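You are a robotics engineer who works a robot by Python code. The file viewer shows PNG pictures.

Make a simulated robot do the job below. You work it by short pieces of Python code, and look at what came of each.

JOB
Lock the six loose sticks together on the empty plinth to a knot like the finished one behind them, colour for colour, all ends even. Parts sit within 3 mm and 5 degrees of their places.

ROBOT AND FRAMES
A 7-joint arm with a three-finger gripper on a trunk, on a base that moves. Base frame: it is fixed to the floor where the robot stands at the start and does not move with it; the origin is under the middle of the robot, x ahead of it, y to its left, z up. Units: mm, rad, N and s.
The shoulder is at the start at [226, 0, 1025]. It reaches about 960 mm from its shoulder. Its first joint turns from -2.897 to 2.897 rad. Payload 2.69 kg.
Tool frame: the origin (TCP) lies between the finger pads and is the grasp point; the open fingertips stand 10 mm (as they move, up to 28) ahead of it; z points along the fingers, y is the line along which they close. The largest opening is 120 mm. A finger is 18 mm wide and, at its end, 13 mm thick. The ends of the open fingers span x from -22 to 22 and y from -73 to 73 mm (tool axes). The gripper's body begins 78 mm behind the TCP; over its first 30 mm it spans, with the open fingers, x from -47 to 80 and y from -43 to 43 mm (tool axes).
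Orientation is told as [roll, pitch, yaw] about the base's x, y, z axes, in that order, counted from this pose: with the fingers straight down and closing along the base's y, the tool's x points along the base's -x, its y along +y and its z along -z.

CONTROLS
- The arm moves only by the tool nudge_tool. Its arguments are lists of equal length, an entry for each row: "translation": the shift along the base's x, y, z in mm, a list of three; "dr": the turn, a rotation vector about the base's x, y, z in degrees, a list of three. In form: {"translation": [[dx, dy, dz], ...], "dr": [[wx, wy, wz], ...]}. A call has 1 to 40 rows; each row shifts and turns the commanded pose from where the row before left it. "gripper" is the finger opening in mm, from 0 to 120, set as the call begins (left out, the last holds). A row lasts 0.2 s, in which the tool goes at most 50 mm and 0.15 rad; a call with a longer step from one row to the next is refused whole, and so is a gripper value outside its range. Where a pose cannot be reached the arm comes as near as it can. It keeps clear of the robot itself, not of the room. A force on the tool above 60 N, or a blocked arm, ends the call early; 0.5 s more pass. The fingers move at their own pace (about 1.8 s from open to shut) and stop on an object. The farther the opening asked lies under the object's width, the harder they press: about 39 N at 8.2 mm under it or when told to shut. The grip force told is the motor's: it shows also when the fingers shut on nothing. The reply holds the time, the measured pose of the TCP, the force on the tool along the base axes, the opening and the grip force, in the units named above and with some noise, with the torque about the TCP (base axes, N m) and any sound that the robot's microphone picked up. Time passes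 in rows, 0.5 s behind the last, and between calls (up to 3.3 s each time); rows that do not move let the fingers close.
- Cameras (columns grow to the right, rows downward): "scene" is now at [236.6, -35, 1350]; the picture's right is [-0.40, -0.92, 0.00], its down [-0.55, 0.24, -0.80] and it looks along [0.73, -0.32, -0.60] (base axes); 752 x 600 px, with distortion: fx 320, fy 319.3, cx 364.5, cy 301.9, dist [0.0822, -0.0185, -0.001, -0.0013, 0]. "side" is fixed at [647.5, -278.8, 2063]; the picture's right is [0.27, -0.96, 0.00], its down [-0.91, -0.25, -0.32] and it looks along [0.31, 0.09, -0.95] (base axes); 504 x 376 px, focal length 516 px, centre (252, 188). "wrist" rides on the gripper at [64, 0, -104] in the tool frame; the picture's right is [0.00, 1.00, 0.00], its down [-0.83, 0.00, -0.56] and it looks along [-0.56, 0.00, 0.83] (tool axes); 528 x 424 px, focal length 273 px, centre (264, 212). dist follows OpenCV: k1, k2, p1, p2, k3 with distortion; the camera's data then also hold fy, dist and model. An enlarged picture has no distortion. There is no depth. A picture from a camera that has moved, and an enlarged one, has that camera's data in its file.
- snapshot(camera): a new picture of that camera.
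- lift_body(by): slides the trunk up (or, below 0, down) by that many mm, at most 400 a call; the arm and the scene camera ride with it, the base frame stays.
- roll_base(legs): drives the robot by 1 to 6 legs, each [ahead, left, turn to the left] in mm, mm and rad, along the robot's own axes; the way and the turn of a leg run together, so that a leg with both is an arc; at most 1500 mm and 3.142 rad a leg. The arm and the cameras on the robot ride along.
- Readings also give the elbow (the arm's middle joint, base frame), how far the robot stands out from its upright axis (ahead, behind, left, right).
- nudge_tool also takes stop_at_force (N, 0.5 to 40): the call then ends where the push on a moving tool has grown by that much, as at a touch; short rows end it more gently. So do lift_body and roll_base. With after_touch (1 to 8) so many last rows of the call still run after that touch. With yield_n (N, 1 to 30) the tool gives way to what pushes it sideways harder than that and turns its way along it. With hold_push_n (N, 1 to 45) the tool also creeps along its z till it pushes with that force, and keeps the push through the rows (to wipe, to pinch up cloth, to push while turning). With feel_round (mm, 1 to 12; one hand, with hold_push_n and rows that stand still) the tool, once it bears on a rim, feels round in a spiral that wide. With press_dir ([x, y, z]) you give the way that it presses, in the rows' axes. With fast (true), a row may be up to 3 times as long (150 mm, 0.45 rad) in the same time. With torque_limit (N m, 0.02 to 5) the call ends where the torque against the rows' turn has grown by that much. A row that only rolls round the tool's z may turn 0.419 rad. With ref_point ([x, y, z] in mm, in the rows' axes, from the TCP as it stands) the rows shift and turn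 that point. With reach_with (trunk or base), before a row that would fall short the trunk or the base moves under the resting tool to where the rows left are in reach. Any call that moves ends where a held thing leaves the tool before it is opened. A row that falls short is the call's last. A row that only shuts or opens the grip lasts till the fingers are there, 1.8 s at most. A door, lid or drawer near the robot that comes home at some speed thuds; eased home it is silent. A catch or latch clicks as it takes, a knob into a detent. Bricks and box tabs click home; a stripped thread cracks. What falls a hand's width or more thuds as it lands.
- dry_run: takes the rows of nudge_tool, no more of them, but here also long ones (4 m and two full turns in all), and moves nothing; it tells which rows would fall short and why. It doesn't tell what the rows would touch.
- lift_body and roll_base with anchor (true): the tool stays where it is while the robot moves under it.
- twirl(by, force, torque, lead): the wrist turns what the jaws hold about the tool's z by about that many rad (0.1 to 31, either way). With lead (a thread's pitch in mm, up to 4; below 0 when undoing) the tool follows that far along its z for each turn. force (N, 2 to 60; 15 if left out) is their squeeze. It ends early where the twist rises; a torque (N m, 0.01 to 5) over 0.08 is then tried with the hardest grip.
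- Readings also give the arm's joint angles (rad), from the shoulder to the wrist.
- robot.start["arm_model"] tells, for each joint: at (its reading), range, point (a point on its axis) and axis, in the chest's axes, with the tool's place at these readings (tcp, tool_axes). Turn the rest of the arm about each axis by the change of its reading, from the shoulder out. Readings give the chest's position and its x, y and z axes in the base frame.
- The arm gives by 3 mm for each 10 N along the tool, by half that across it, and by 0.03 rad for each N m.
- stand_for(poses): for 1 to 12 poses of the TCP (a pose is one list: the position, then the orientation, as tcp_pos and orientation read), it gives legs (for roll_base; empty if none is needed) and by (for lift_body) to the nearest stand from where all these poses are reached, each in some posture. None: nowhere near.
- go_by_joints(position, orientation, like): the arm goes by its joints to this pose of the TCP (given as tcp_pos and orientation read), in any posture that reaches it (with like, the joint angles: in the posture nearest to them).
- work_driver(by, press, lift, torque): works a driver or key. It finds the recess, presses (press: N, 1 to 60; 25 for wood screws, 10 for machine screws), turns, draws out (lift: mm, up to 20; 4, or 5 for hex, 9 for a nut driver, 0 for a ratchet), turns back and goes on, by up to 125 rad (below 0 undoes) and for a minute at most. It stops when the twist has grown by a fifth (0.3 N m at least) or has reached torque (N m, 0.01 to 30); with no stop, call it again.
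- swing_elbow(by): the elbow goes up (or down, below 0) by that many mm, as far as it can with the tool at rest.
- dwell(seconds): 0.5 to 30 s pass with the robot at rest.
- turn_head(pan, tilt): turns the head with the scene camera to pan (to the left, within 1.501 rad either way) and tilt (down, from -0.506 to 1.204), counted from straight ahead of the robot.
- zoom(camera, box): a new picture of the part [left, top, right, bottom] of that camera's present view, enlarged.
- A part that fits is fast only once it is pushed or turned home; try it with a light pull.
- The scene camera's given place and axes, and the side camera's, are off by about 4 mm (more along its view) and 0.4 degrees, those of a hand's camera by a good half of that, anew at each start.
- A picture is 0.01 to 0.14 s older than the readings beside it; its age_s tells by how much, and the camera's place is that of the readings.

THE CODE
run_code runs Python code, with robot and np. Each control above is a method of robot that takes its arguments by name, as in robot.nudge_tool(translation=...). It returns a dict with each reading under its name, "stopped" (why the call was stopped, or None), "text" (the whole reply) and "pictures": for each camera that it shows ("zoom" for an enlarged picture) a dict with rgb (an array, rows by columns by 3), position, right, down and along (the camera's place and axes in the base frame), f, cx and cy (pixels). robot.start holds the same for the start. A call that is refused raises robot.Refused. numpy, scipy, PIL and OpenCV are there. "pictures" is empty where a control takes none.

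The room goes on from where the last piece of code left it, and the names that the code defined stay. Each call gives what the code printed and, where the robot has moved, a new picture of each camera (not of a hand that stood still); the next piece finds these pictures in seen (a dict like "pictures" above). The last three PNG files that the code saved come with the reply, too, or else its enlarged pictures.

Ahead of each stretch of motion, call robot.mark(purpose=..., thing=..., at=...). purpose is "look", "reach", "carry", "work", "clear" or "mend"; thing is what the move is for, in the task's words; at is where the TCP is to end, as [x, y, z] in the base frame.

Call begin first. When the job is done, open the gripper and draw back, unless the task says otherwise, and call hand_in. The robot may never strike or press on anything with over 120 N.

Request:
begin()

```text
The code runs in /workdir/runs/start0.
clock: 0.0
tcp_pos: [243.5, -430.0, 1026.0]
orientation: [-0.001, 0.0, 0.0]
ft_force: [-1.0, 0.3, -0.1]
moment: [0.06, 0.01, 0.02]
finger_gap: 120.0
finger_force: 0.0
joint angles: [0.609, 1.747, 1.072, 1.845, 1.241, 1.99, 0.572]
elbow: [498.4, -225.8, 1103.2]
trunk travel left (down, up): [-602.0, 11.0]
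robot x, y, heading: [-2.1, 0.7, 0.001]
stands out: [569.0, 306.0, 306.0, 512.0]
chest position: [125.9, -0.8, 1024.3]
chest axes: [[1.0, 0.0, 0.0], [0.0, 1.0, 0.0], [0.0, 0.0, 1.0]]
head pan, tilt: [-0.41, 0.646]
at 0 s; pictures: scene, wrist, side
```

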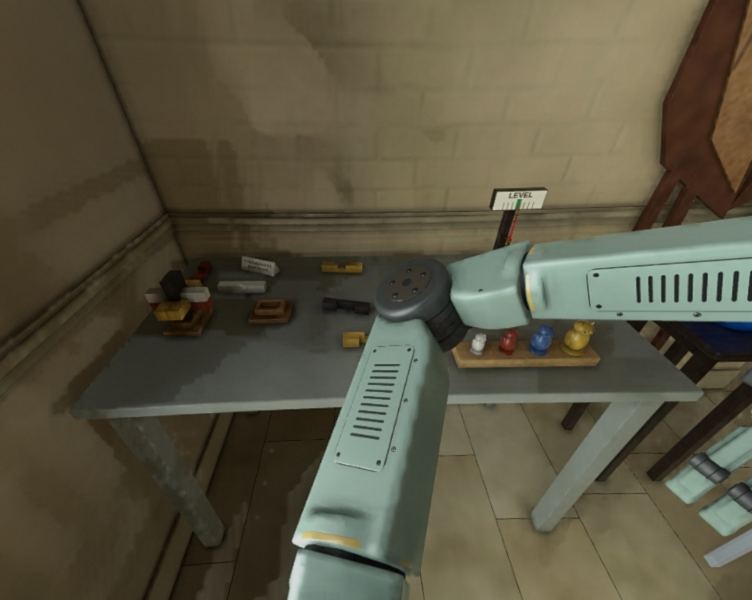

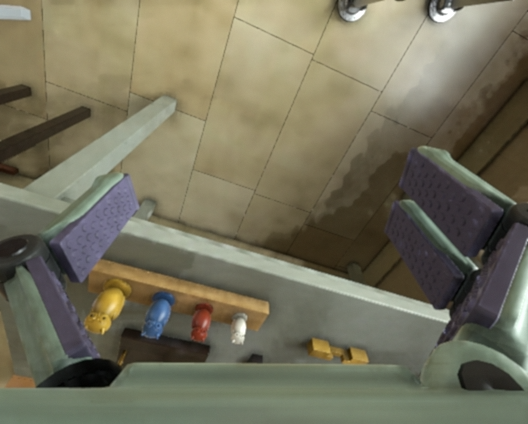

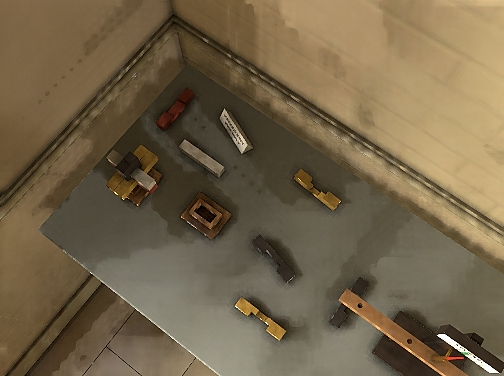

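```python
import numpy as np, cv2
from PIL import Image
print(robot.start.keys())
for k,v in robot.start['pictures'].items():
    print(k,{a:(b if a!='rgb' else b.shape) for a,b in v.items()})
print(robot.start['arm_model'])
z1=robot.zoom(camera='side',box=[90,130,180,220])
z2=robot.zoom(camera='side',box=[140,75,270,190])
z3=robot.zoom(camera='scene',box=[130,240,250,345])
print({a:(b if a!='rgb' else b.shape) for a,b in z1['pictures']['zoom'].items()})
print(z1['text'])
```

```text
dict_keys(['stopped', 'text', 'clock', 'tcp_pos', 'orientation', 'ft_force', 'moment', 'finger_gap', 'finger_force', 'joint angles', 'elbow', 'trunk travel left (down, up)', 'robot x, y, heading', 'stands out', 'chest position', 'chest axes', 'head pan, tilt', 'pictures', 'arm_model'])
scene {'position': array([ 236.6,  -35. , 1350. ]), 'right': array([-0.3983, -0.9172,  0.    ]), 'down': array([-0.5516,  0.2396, -0.7989]), 'along': array([ 0.7328, -0.3183, -0.6014]), 'f': 320.0, 'cx': 364.5, 'cy': 301.9, 'fy': 319.3, 'dist': array([ 0.0822, -0.0185, -0.001 , -0.0013,  0.    ]), 'model': 'radial', 'age_s': 0.039, 'rgb': (600, 752, 3)}
wrist {'position': array([ 178.2, -430.9, 1129.7]), 'right': array([-0.004 ,  1.    ,  0.0011]), 'down': array([0.831 , 0.0027, 0.5563]), 'along': array([ 0.5563,  0.0031, -0.831 ]), 'f': 273.4, 'cx': 264.0, 'cy': 212.0, 'age_s': 0.037, 'rgb': (424, 528, 3)}
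side {'position': array([ 647.5, -278.8, 2063. ]), 'right': array([ 0.2685, -0.9633,  0.    ]), 'down': array([-0.9116, -0.2541, -0.3231]), 'along': array([ 0.3112,  0.0867, -0.9464]), 'f': 516.5, 'cx': 252.0, 'cy': 188.0, 'age_s': 0.099, 'rgb': (376, 504, 3)}
{'at': [0.6086, 1.74655, 1.07093, 1.84446, 1.24093, 1.98985, 0.57317], 'range': [[-2.86234, 2.86234], [-1.15192, 2.16421], [-2.56563, 2.56563], [0.03491, 2.56563], [-2.86234, 2.86234], [-2.00713, 2.00713], [-3.00197, 3.00197]], 'point': [[100.0, 0.0, 100.0], [100.0, 0.0, 0.0], [187.2, -60.8, 18.9], [370.7, -226.4, 79.6], [304.3, -308.9, 136.9], [116.3, -430.1, 236.6], [116.3, -430.1, 166.6]], 'axis': [[0.0, 0.0, -1.0], [-0.5717, -0.8204, 0.0], [0.8078, -0.5629, 0.1748], [-0.1482, -0.481, -0.8641], [-0.7676, -0.4949, 0.4071], [0.5419, -0.8404, 0.0], [-0.0003, -0.0002, -1.0]], 'slides': [False, False, False, False, False, False, False], 'tcp': [116.3, -430.1, 1.2], 'tool_axes': [[-1.0, 0.0004, 0.0003], [0.0004, 1.0, -0.0002], [-0.0003, -0.0002, -1.0]]}
{'position': array([ 647.5, -278.8, 2063. ]), 'right': array([ 0.2685, -0.9633,  0.    ]), 'down': array([-0.9116, -0.2541, -0.3231]), 'along': array([ 0.3112,  0.0867, -0.9464]), 'f': 2157.9, 'cx': 740.8, 'cy': 242.3, 'age_s': 0.099, 'rgb': (376, 504, 3)}
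4.18 times; it has an f, cx and cy of its own
at 0 s; pictures: 002_zoom.png, 003_zoom.png, 004_zoom.png
```

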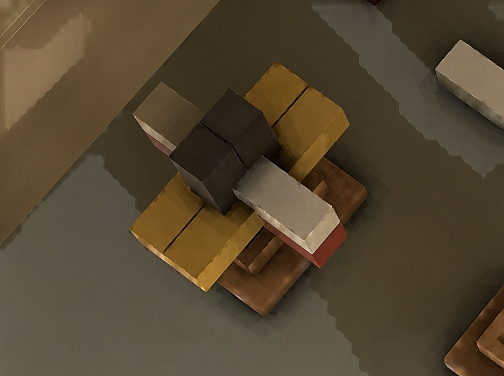

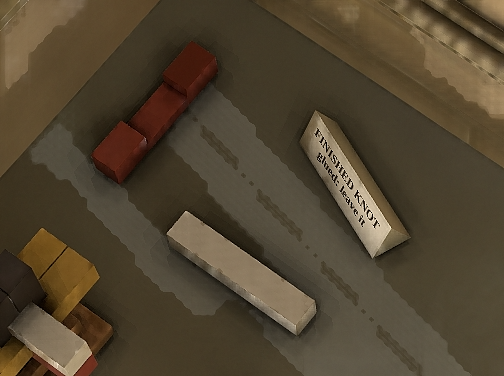

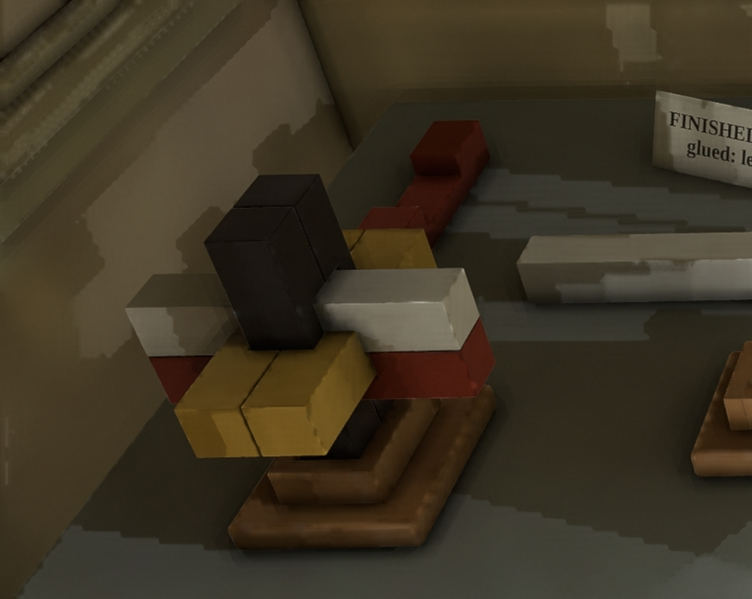

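```python
import os
def Z(cam,box,name=None,scale=1):
    r=robot.zoom(camera=cam,box=box)
    p=r['pictures']['zoom']
    if name:
        im=Image.fromarray(p['rgb'])
        if scale!=1: im=im.resize((int(im.width*scale),int(im.height*scale)),Image.LANCZOS)
        im.save(name+'.png')
    return p
def gam(rgb,g=0.6):
    return (255*(rgb/255.)**g).astype(np.uint8)
def save(rgb,name,scale=1,g=1):
    im=Image.fromarray(gam(rgb,g) if g!=1 else rgb)
    if scale!=1: im=im.resize((int(im.width*scale),int(im.height*scale)),Image.LANCZOS)
    im.save(name+'.png')
S={}
def ZS(key,cam,c,w,scale=2,g=0.65):
    h=w*(376/504 if cam=='side' else 600/752 if cam=='scene' else 424/528)
    p=Z(cam,[c[0]-w/2,c[1]-h/2,c[0]+w/2,c[1]+h/2]); S[key]=p
    save(p['rgb'],key,scale,g); return p
ZS('s_y1','side',(317,189),84)
ZS('s_y2','side',(260,319),84)
ZS('s_d1','side',(274,259),84)
```

```text
at 0 s; pictures: s_y1.png, s_y2.png, s_d1.png
```

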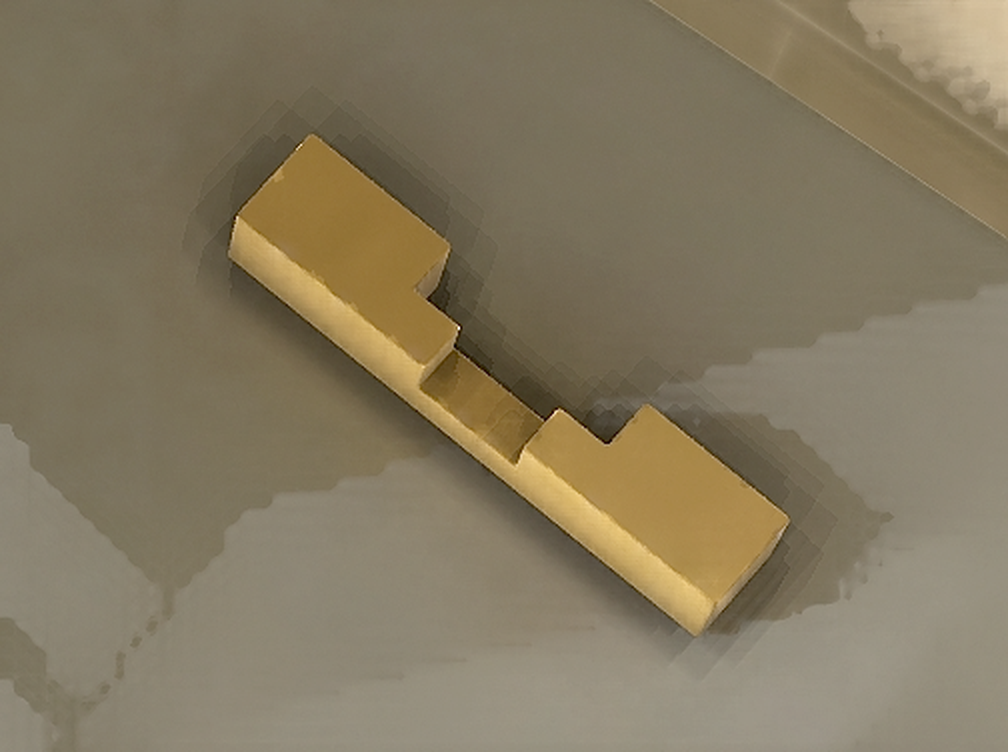

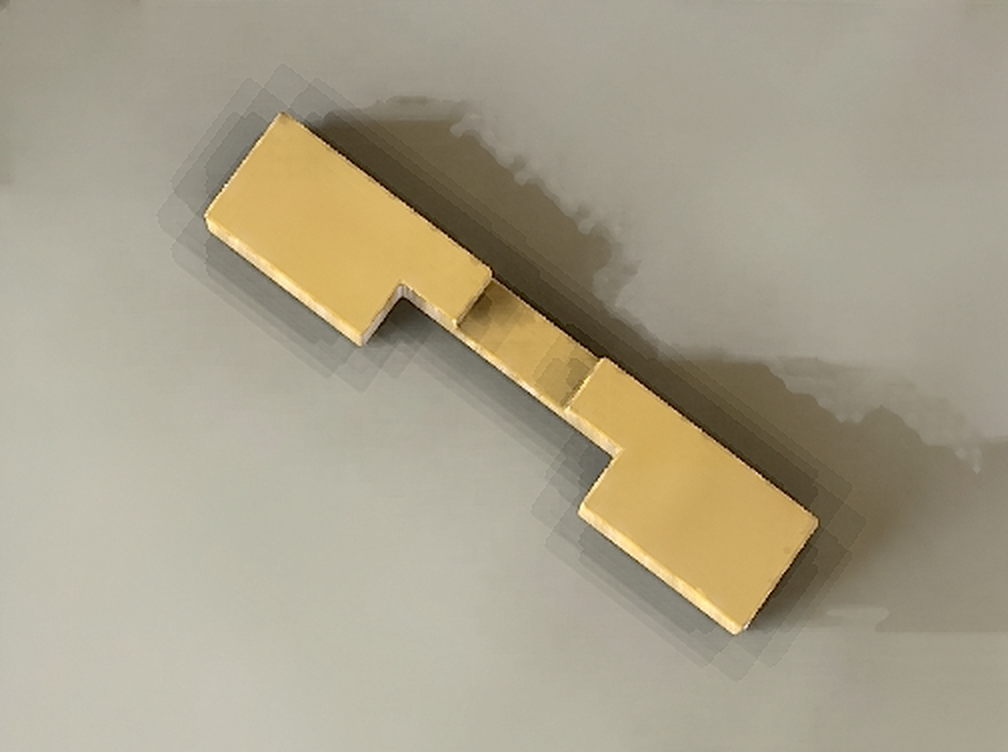

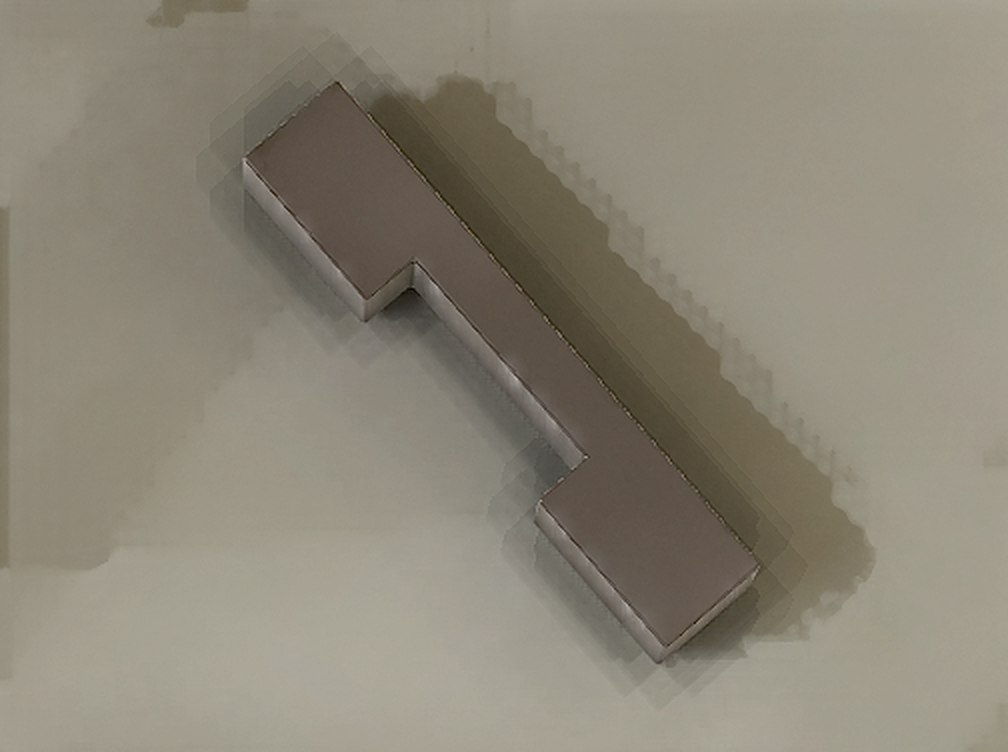

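```python
ZS('s_d2','side',(348,302),84)
ZS('s_pl','side',(206,215),84)
ZS('s_r','side',(175,108),84)
```

```text
at 0 s; pictures: s_d2.png, s_pl.png, s_r.png
```

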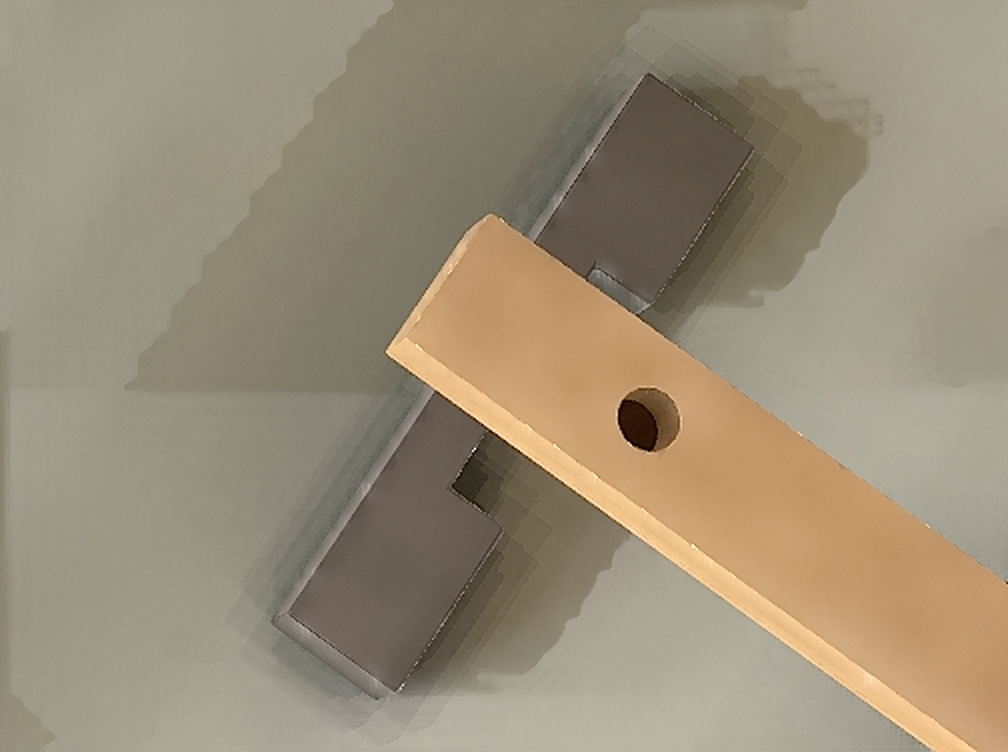

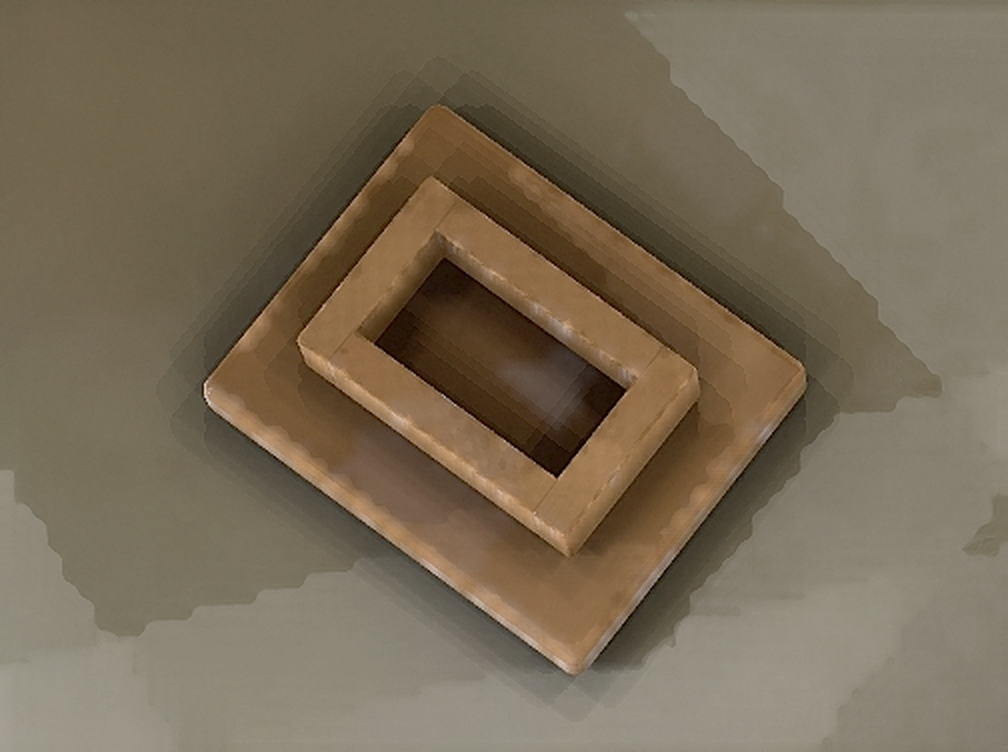

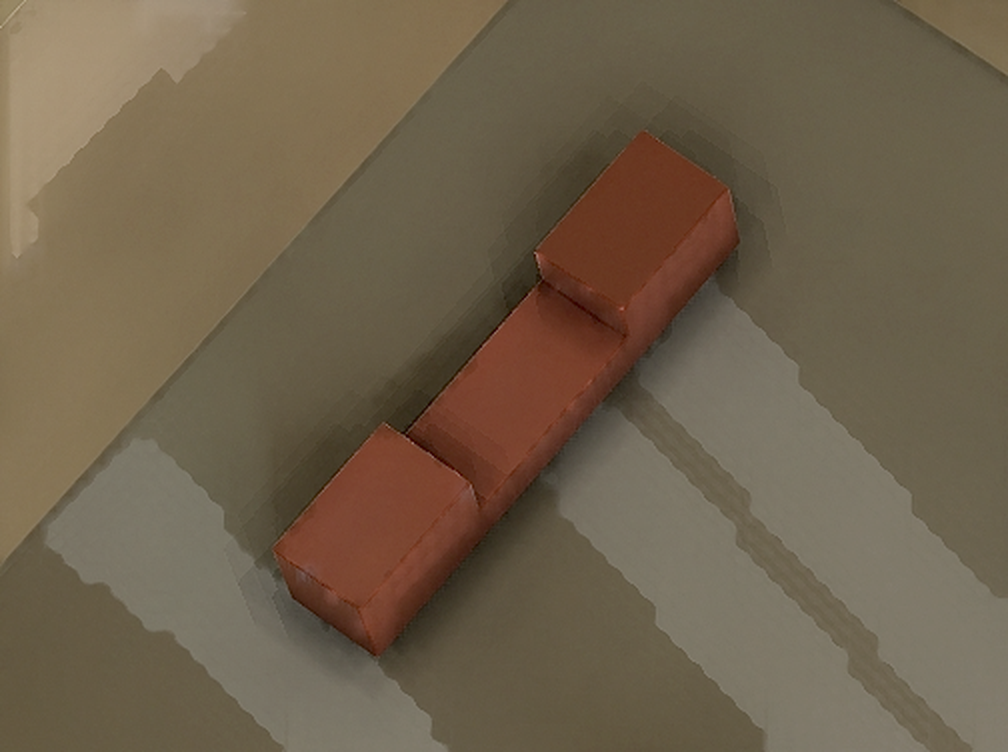

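```python
ZS('c_a','scene',(345,290),126,1.4)
ZS('c_pl','scene',(262,295),126,1.4)
ZS('c_y2','scene',(345,335),126,1.4)
```

```text
at 0 s; pictures: c_a.png, c_pl.png, c_y2.png
```

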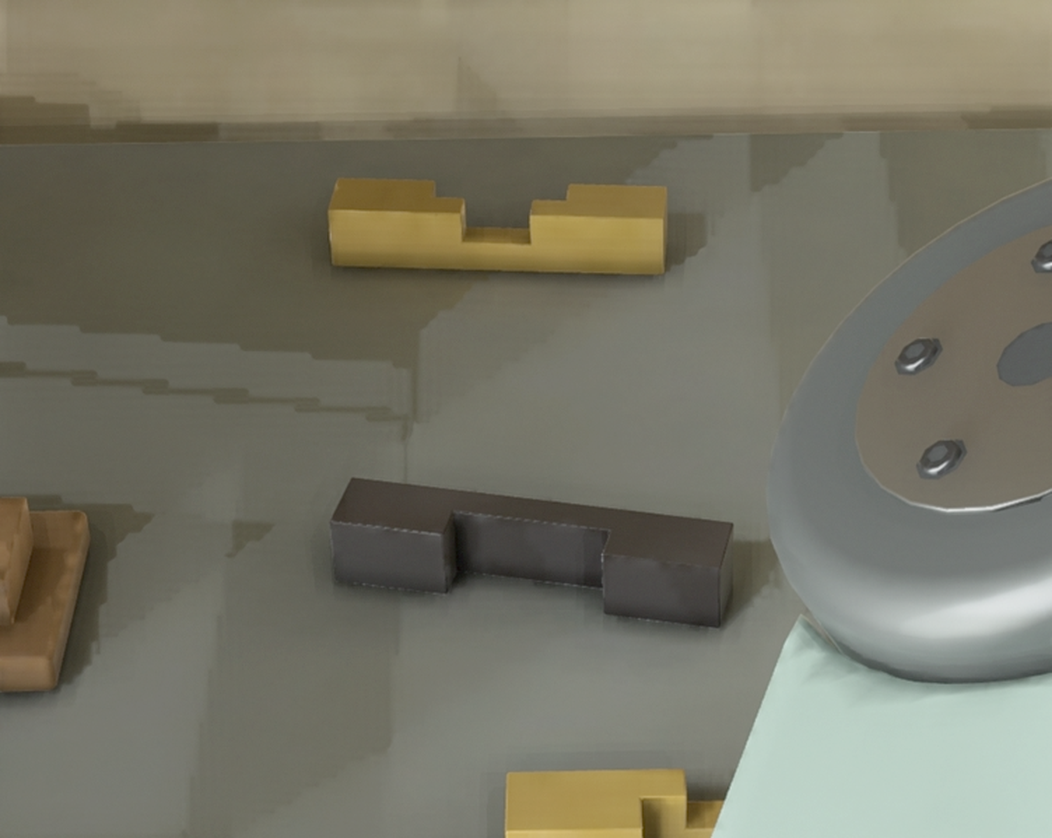

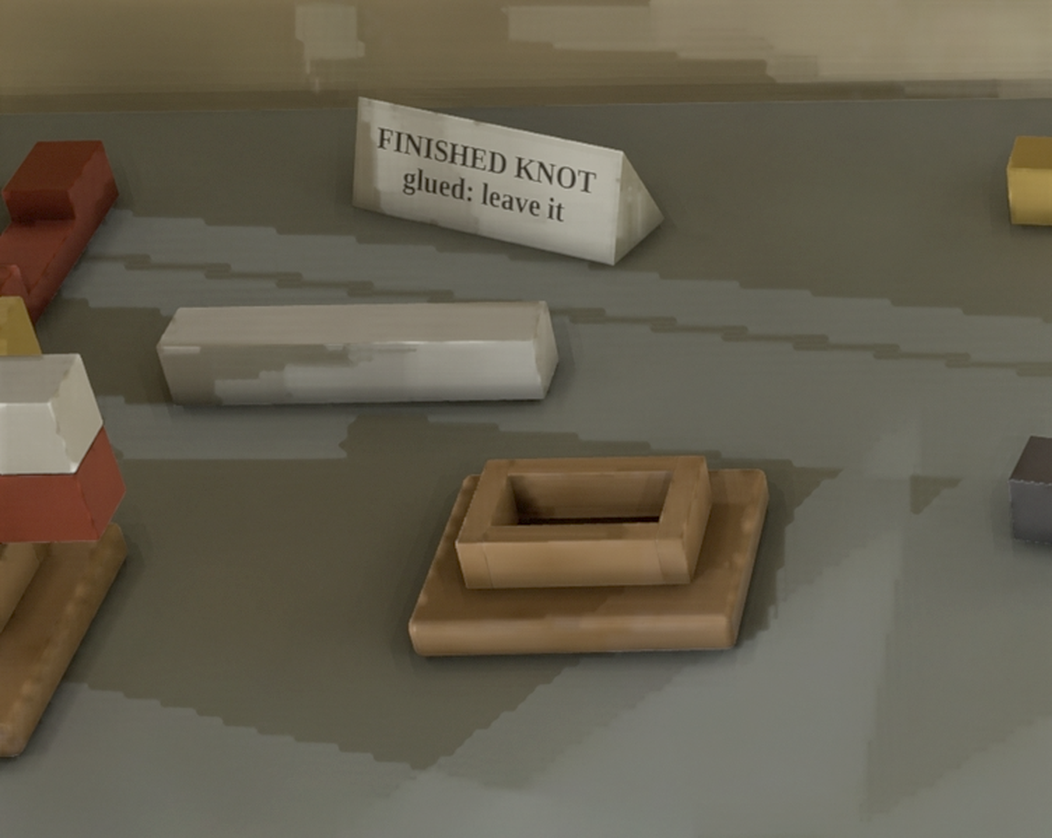

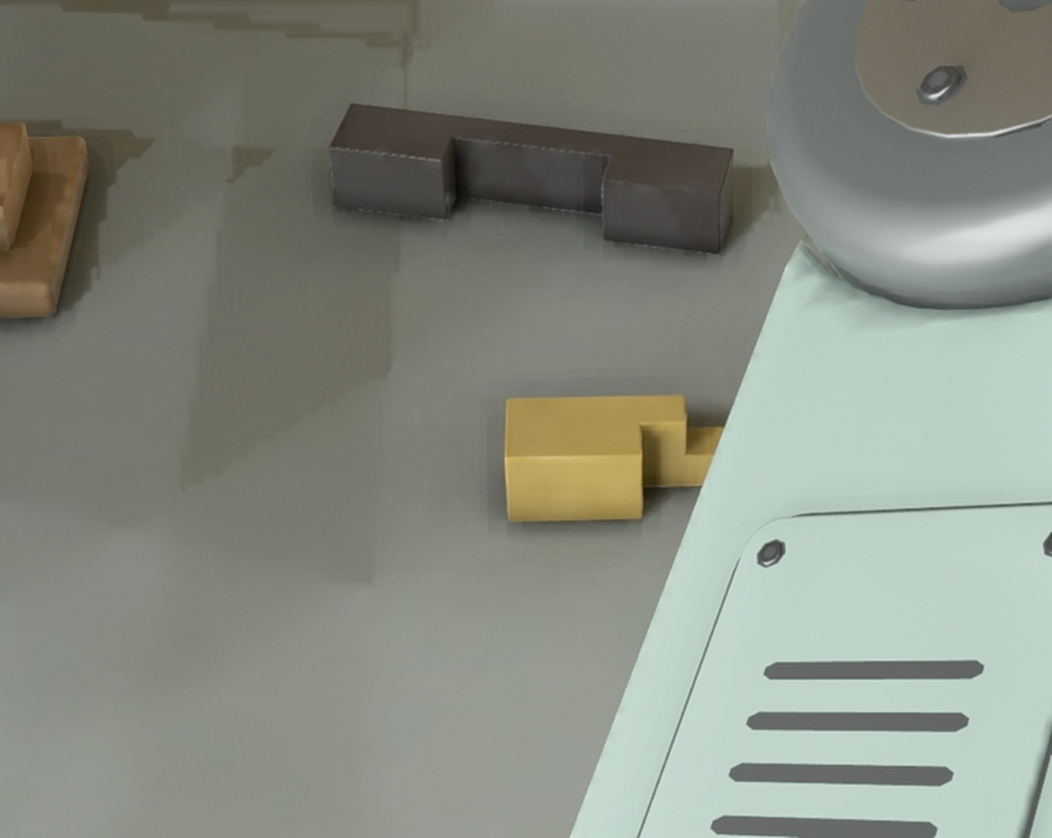

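```python
def ray(p,uv,scale=1):
    u,v=uv
    if scale!=1:
        u=(u+0.5)/scale-0.5; v=(v+0.5)/scale-0.5
    x=(u-p['cx'])/p['f']; y=(v-p['cy'])/p.get('fy',p['f'])
    if 'dist' in p and p['dist'] is not None:
        K=np.array([[p['f'],0,p['cx']],[0,p.get('fy',p['f']),p['cy']],[0,0,1.]])
        x,y=cv2.undistortPoints(np.array([[[u,v]]],float),K,np.array(p['dist']))[0,0]
    d=x*np.array(p['right'])+y*np.array(p['down'])+np.array(p['along'])
    return np.array(p['position'],float),d/np.linalg.norm(d)
def tri(rays):
    A=np.zeros((3,3));b=np.zeros(3)
    for o,d in rays:
        M=np.eye(3)-np.outer(d,d);A+=M;b+=M@o
    X=np.linalg.solve(A,b)
    return X,[np.linalg.norm((np.eye(3)-np.outer(d,d))@(X-o)) for o,d in rays]
def onz(r,z):
    o,d=r; return o+d*(z-o[2])/d[2]
def proj(p,X):
    X=np.atleast_2d(X)-np.array(p['position'])
    c=np.stack([X@p['right'],X@p['down'],X@p['along']],1)
    x=c[:,0]/c[:,2];y=c[:,1]/c[:,2]
    if 'dist' in p and p['dist'] is not None:
        k1,k2,p1,p2,k3=p['dist'];r2=x*x+y*y;rad=1+k1*r2+k2*r2**2+k3*r2**3
        x,y=x*rad+2*p1*x*y+p2*(r2+2*x*x),y*rad+p1*(r2+2*y*y)+2*p2*x*y
    return np.stack([x*p['f']+p['cx'],y*p.get('fy',p['f'])+p['cy']],1)
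np.set_printoptions(precision=2,suppress=True,linewidth=160)
pairs={'d1 far-left':(('s_d1',(337,82)),('c_a',(351,479))),
'd1 near-left':(('s_d1',(245,158)),('c_a',(331,521))),
'd1 far-right':(('s_d1',(759,567)),('c_a',(733,523))),
'd1 near-right':(('s_d1',(665,646)),('c_a',(722,567))),
'y1 far-left':(('s_y1',(313,134)),('c_a',(338,179))),
'y1 near-left':(('s_y1',(237,215)),('c_a',(329,209))),
'y1 far-right':(('s_y1',(789,518)),('c_a',(666,187))),
'y1 near-right':(('s_y1',(711,601)),('c_a',(666,218))),
'y2 far-left':(('s_y2',(283,113)),('c_y2',(508,398))),
'y2 near-left':(('s_y2',(205,214)),('c_y2',(505,456))),
'pl far-left':(('s_pl',(433,177)),('c_pl',(487,460))),
'pl near-left':(('s_pl',(298,342)),('c_pl',(456,543))),
'pl far-right':(('s_pl',(698,370)),('c_pl',(707,456))),
'pl near-right':(('s_pl',(566,538)),('c_pl',(686,539))),
'so far-left':(('s_pl',(438,232)),('c_pl',(508,475))),
'so near-left':(('s_pl',(357,332)),('c_pl',(493,526))),
'so far-right':(('s_pl',(639,377)),('c_pl',(672,472))),
'so near-right':(('s_pl',(558,478)),('c_pl',(658,523))),
}
P={}
for k,(a,b) in pairs.items():
    X,e=tri([ray(S[a[0]],a[1],2),ray(S[b[0]],b[1],1.4)]);P[k]=X;print(k,X,np.round(e,1))
n=np.linalg.norm
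print(n(P['d1 far-left']-P['d1 far-right']),n(P['d1 far-left']-P['d1 near-left']),n(P['y1 far-left']-P['y1 far-right']),n(P['y1 far-left']-P['y1 near-left']))
print(n(P['so far-left']-P['so far-right']),n(P['so far-left']-P['so near-left']))
ZS('s_bal','side',(420,310),170)
ZS('c_bal','scene',(520,270),230,1.4)
ZS('s_w','side',(202,159),84)
```

```text
d1 far-left [ 943.56 -217.99  823.53] [1.3 1.3]
d1 near-left [ 922.91 -204.37  824.33] [1.6 1.6]
d1 far-right [ 870.29 -325.23  823.59] [1.2 1.2]
d1 near-right [ 849.64 -311.47  824.48] [1.7 1.7]
y1 far-left [1138.46 -274.36  823.28] [1.9 1.9]
y1 near-left [1115.63 -263.39  824.5 ] [2.1 2.1]
y1 far-right [1081.6  -390.92  822.94] [1.8 1.8]
y1 near-right [1058.67 -380.    823.97] [2.9 2.9]
y2 far-left [ 785.4  -215.58  824.72] [1. 1.]
y2 near-left [ 762.52 -206.22  825.2 ] [1. 1.]
pl far-left [990.75 -49.33 831.84] [1.2 1.2]
pl near-left [948.86 -33.52 832.85] [1.3 1.3]
pl far-right [ 965.45 -114.99  831.33] [1.7 1.7]
pl near-right [923.9  -99.34 831.86] [1.8 1.8]
so far-left [979.47 -54.13 832.09] [1.3 1.3]
so near-left [954.2  -44.98 832.21] [1.8 1.8]
so far-right [ 960.89 -103.19  831.42] [1.2 1.2]
so near-right [935.81 -93.49 831.46] [1.3 1.3]
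129.8707931641362 24.74744204036086 129.68978308545886 25.355300623048866
52.46564453470104 26.872437995847193
Traceback (most recent call last):
  File "code5", line 53, in <module>
    ZS('s_bal','side',(420,310),170)
    ~~^^^^^^^^^^^^^^^^^^^^^^^^^^^^^^
  File "code2", line 19, in ZS
    p=Z(cam,[c[0]-w/2,c[1]-h/2,c[0]+w/2,c[1]+h/2]); S[key]=p
  File "code2", line 3, in Z
    r=robot.zoom(camera=cam,box=box)
Refused: 505.0 is not a number from 0 to 504
at 0 s; pictures: none, as the robot has not moved
```

```python
def ZS(key,cam,c,w,scale=2,g=0.65):
    W,H={'side':(504,376),'scene':(752,600),'wrist':(528,424)}[cam]
    h=w*H/W
    l=min(max(c[0]-w/2,0),W-w); t=min(max(c[1]-h/2,0),H-h)
    p=Z(cam,[float(l),float(t),float(l+w),float(t+h)]); S[key]=p
    save(p['rgb'],key,scale,g); return p
ZS('s_bal','side',(420,310),190)
ZS('c_bal','scene',(520,280),230,1.4)
ZS('s_w','side',(202,159),84)
```

```text
at 0 s; pictures: s_bal.png, c_bal.png, s_w.png
```

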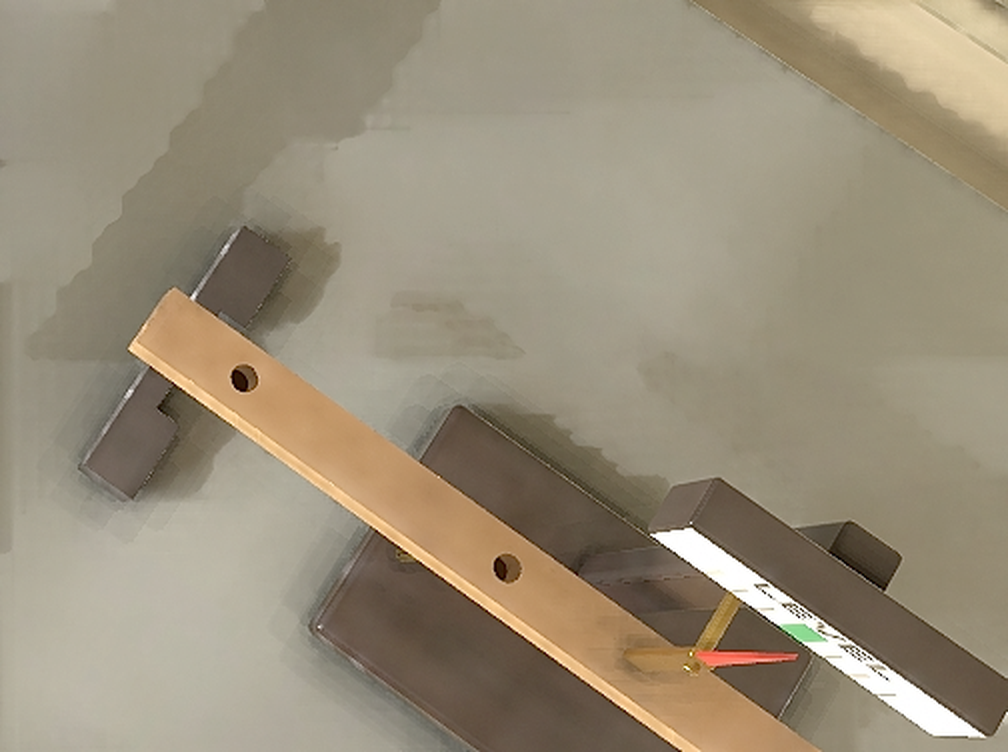

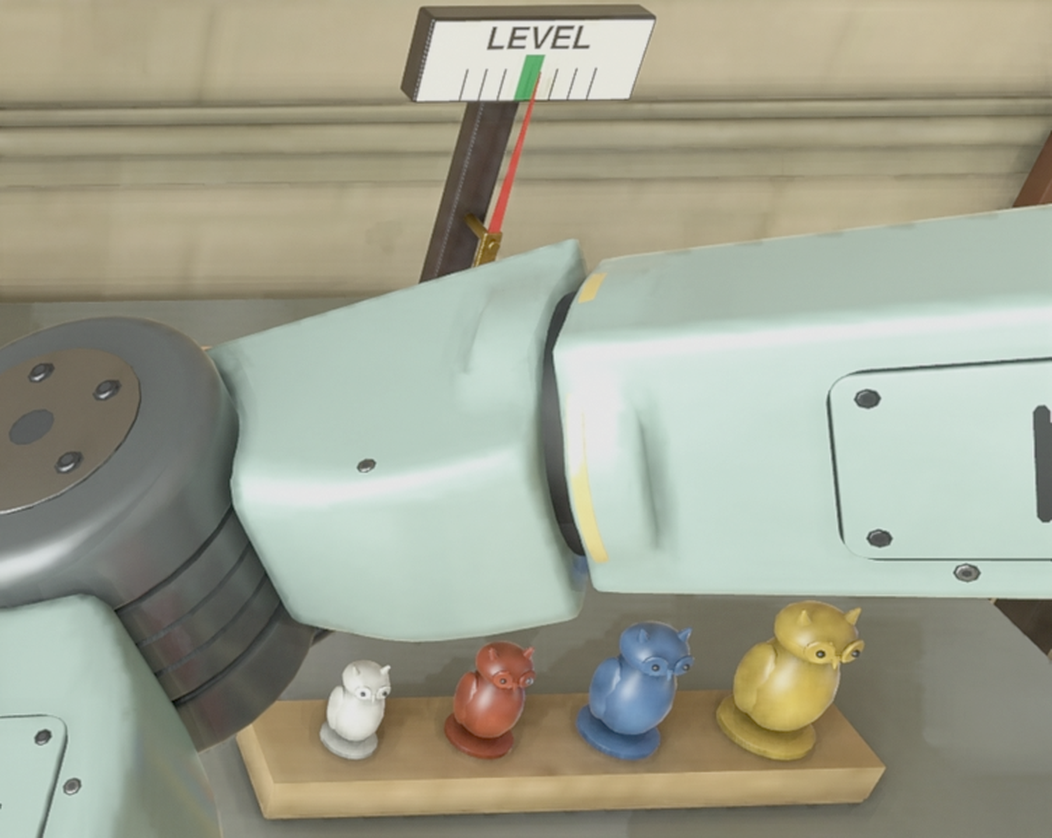

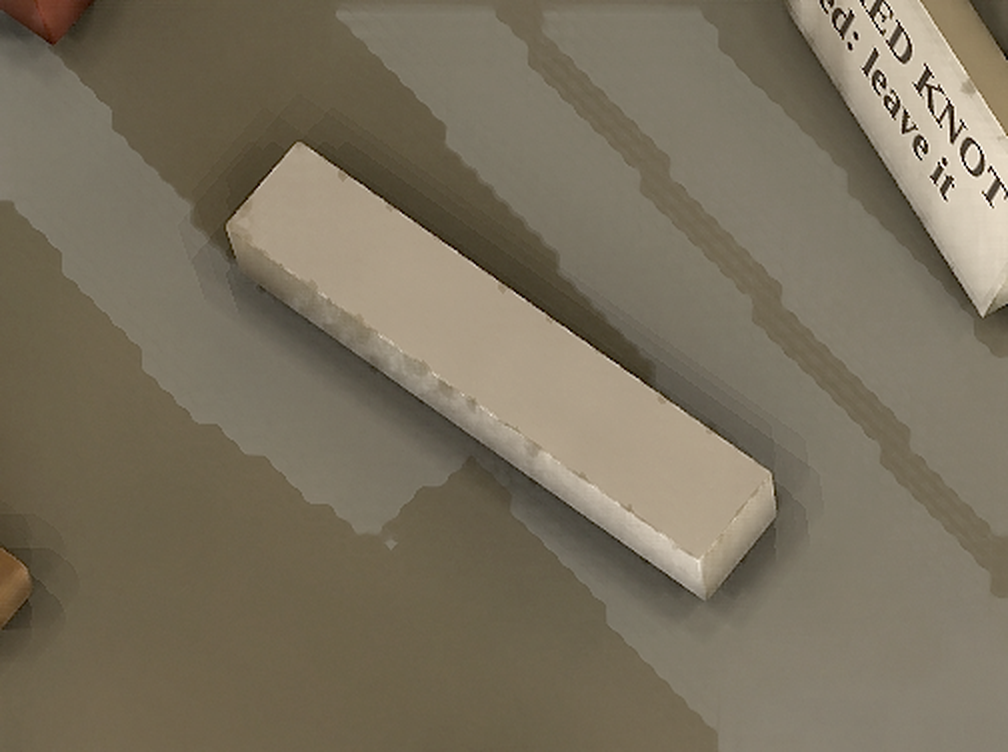

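```python
def T2(a,ua,b,ub,sa=2,sb=1.4):
    X,e=tri([ray(S[a],ua,sa),ray(S[b],ub,sb)]);return X,np.round(e,1)
print('pivot',T2('s_bal',(692,665),'c_bal',(492,246)))
print('sign TL',T2('s_bal',(690,527),'c_bal',(433,18)))
print('sign BL',T2('s_bal',(652,533),'c_bal',(413,100)))
print('beam far-left?',T2('s_bal',(175,288),'c_bal',(203,347)))
zt=824
for k,uv in [('d2 a',(649,73)),('d2 b',(753,149)),('d2 c',(397,690)),('d2 d',(289,614))]:
    print(k,onz(ray(S['s_d2'],uv,2),zt))
for z in (900,930,960):
    print(z,[onz(ray(S['s_bal'],uv,2),z) for uv in [(175,288),(135,340),(244,378),(507,568)]])
for k,uv in [('base a',(458,404)),('base b',(312,626))]:
    print(k,onz(ray(S['s_bal'],uv,2),815))
for k,uv in [('w a',(299,142)),('w b',(226,227)),('w c',(702,558)),('w d',(773,474))]:
    print(k,onz(ray(S['s_w'],uv,2),zt))
for k,uv in [('r a',(643,130)),('r b',(728,188)),('r c',(359,607)),('r d',(274,549))]:
    print(k,onz(ray(S['s_r'],uv,2),zt))
for k,uv in [('y2 a',(283,113)),('y2 b',(205,214)),('y2 c',(739,626)),('y2 d',(818,522))]:
    print(k,onz(ray(S['s_y2'],uv,2),zt))
sp=robot.start['pictures']
for k,uv in [('table near-left',(40,229)),('table far-left',(187,64)),('table front',(221,375)),('sign',(222,108)),('sign',(246,154)),('knot',(133,175))]:
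    print(k,onz(ray(sp['side'],uv),799))
for k,uv in [('table near-left',(72,408)),('table near-right',(701,391)),('tray',(457,362)),('tray',(600,360))]:
    print(k,onz(ray(sp['scene'],uv),799))
ZS('w_a','wrist',(300,340),180,2)
ZS('c_k','scene',(180,300),126,1.4)
ZS('s_k','side',(133,175),84)
```

```text
pivot (array([ 756.93, -642.26,  991.42]), array([1.3, 1.3]))
sign TL (array([ 788.68, -594.33, 1110.08]), array([0.7, 0.7]))
sign BL (array([ 789.57, -595.57, 1067.84]), array([0.4, 0.4]))
beam far-left? (array([ 825.07, -465.59,  940.68]), array([40.9, 40.9]))
d2 a [ 908.2  -474.72  824.  ]
d2 b [ 898.95 -497.7   824.  ]
d2 c [ 778.28 -452.01  824.  ]
d2 d [ 786.6  -428.74  824.  ]
900 [array([ 858.68, -439.79,  900.  ]), array([ 833.11, -428.23,  900.  ]), array([ 830.06, -475.29,  900.  ]), array([ 784.36, -593.88,  900.  ])]
930 [array([ 853.24, -435.63,  930.  ]), array([ 828.32, -424.38,  930.  ]), array([ 825.35, -470.22,  930.  ]), array([ 780.83, -585.76,  930.  ])]
960 [array([ 847.79, -431.48,  960.  ]), array([ 823.53, -420.52,  960.  ]), array([ 820.64, -465.15,  960.  ]), array([ 777.3 , -577.63,  960.  ])]
base a [ 857.84 -583.74  815.  ]
base b [ 747.72 -539.56  815.  ]
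w a [1137.1    40.08  824.  ]
w b [1113.66   49.13  824.  ]
w c [1068.    -72.58  824.  ]
w d [1090.46  -81.68  824.  ]
r a [1285.03   83.34  824.  ]
r b [1276.08   60.32  824.  ]
r c [1155.12  106.96  824.  ]
r d [1163.45  129.58  824.  ]
y2 a [ 785.88 -214.61  824.  ]
y2 b [ 763.02 -205.25  824.  ]
y2 c [ 716.07 -325.6   824.  ]
y2 d [ 738.81 -335.43  824.  ]
table near-left [814.76 321.86 799.  ]
table far-left [1369.48  112.45  799.  ]
table front [ 605.94 -216.37  799.  ]
sign [1263.46  -22.14  799.  ]
sign [1150.42 -122.2   799.  ]
knot [1014.31  145.61  799.  ]
table near-left [819.8  319.48 799.  ]
table near-right [ 367.47 -824.78  799.  ]
tray [ 615.01 -428.92  799.  ]
tray [ 498.44 -724.02  799.  ]
at 0 s; pictures: w_a.png, c_k.png, s_k.png
```

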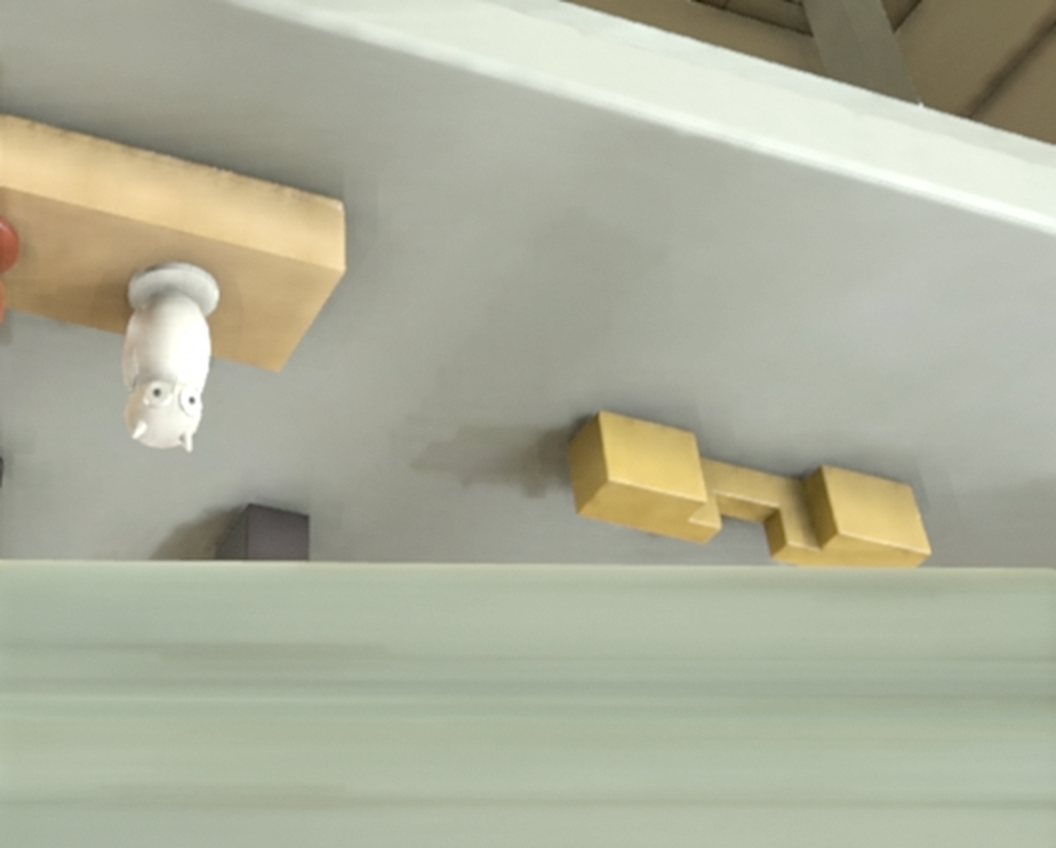

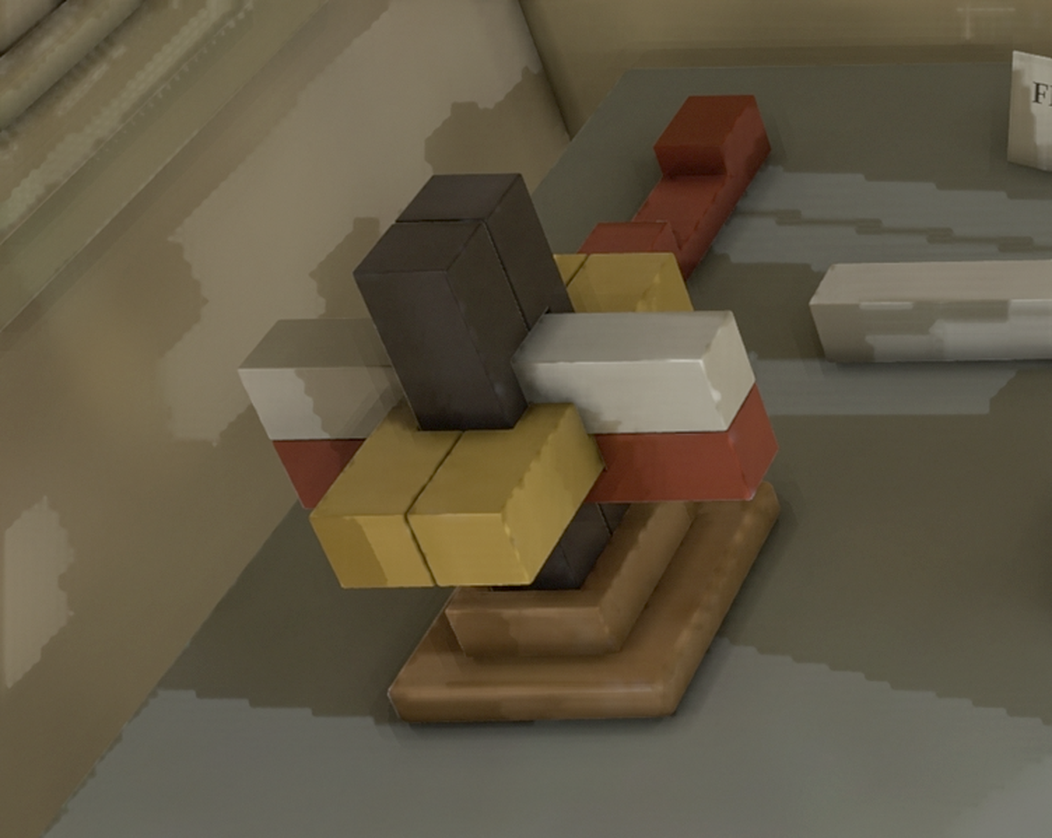

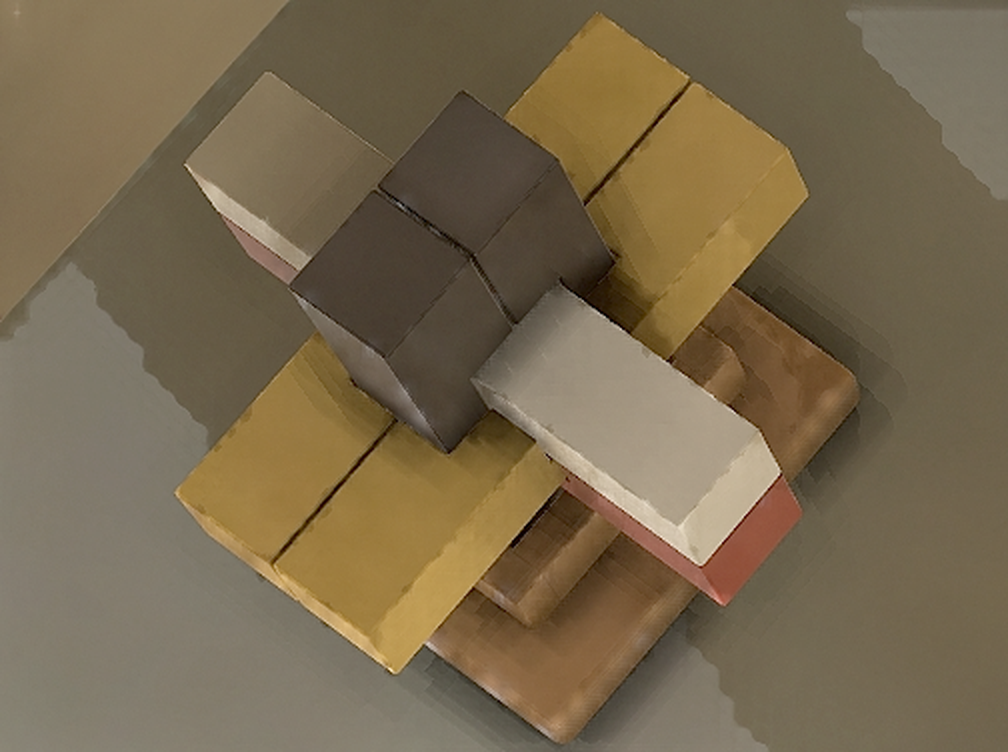

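```python
ZS('w_l','wrist',(90,275),260,2,0.8)
ZS('w_r','wrist',(440,260),280,2,0.8)
ZS('c_f','scene',(700,490),140,1.4,0.8)
from scipy.spatial.transform import Rotation as Rot
AM=robot.start['arm_model']
q0=np.array(AM['at']);PT=np.array(AM['point'],float);AX=np.array(AM['axis'],float);AX/=np.linalg.norm(AX,axis=1)[:,None]
RNG=np.array(AM['range']);TCP0=np.array(AM['tcp'],float);R0=np.array(AM['tool_axes'],float).T
def rotm(ax,t):
    K=np.array([[0,-ax[2],ax[1]],[ax[2],0,-ax[0]],[-ax[1],ax[0],0]]);return np.eye(3)+np.sin(t)*K+(1-np.cos(t))*K@K
def fk(q):
    R=np.eye(3);t=np.zeros(3);pts=[];axs=[]
    for i in range(7):
        pts.append(R@PT[i]+t);axs.append(R@AX[i])
        Ri=rotm(AX[i],q[i]-q0[i]);ti=PT[i]-Ri@PT[i]
        t=R@ti+t;R=R@Ri
    return R@TCP0+t,R@R0,np.array(pts),np.array(axs)
p,R,pts,axs=fk(np.zeros(7));print(p);print(R);print(pts);print(axs)
```

```text
[ 100.1    -0.02 -955.47]
[[-1. -0. -0.]
 [-0.  1. -0.]
 [ 0. -0. -1.]]
[[ 100.      0.    100.  ]
 [ 100.      0.      0.  ]
 [ 100.02   -0.03 -107.97]
 [ 135.28   -0.03 -360.04]
 [ 100.03   -0.04 -475.17]
 [ 100.04   -0.04 -720.07]
 [ 100.06   -0.04 -790.07]]
[[ 0.  0. -1.]
 [-0. -1.  0.]
 [-0.  0. -1.]
 [ 0. -1. -0.]
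 [ 0. -0. -1.]
 [ 0. -1.  0.]
 [-0. -0. -1.]]
at 0 s; pictures: w_l.png, w_r.png, c_f.png
```

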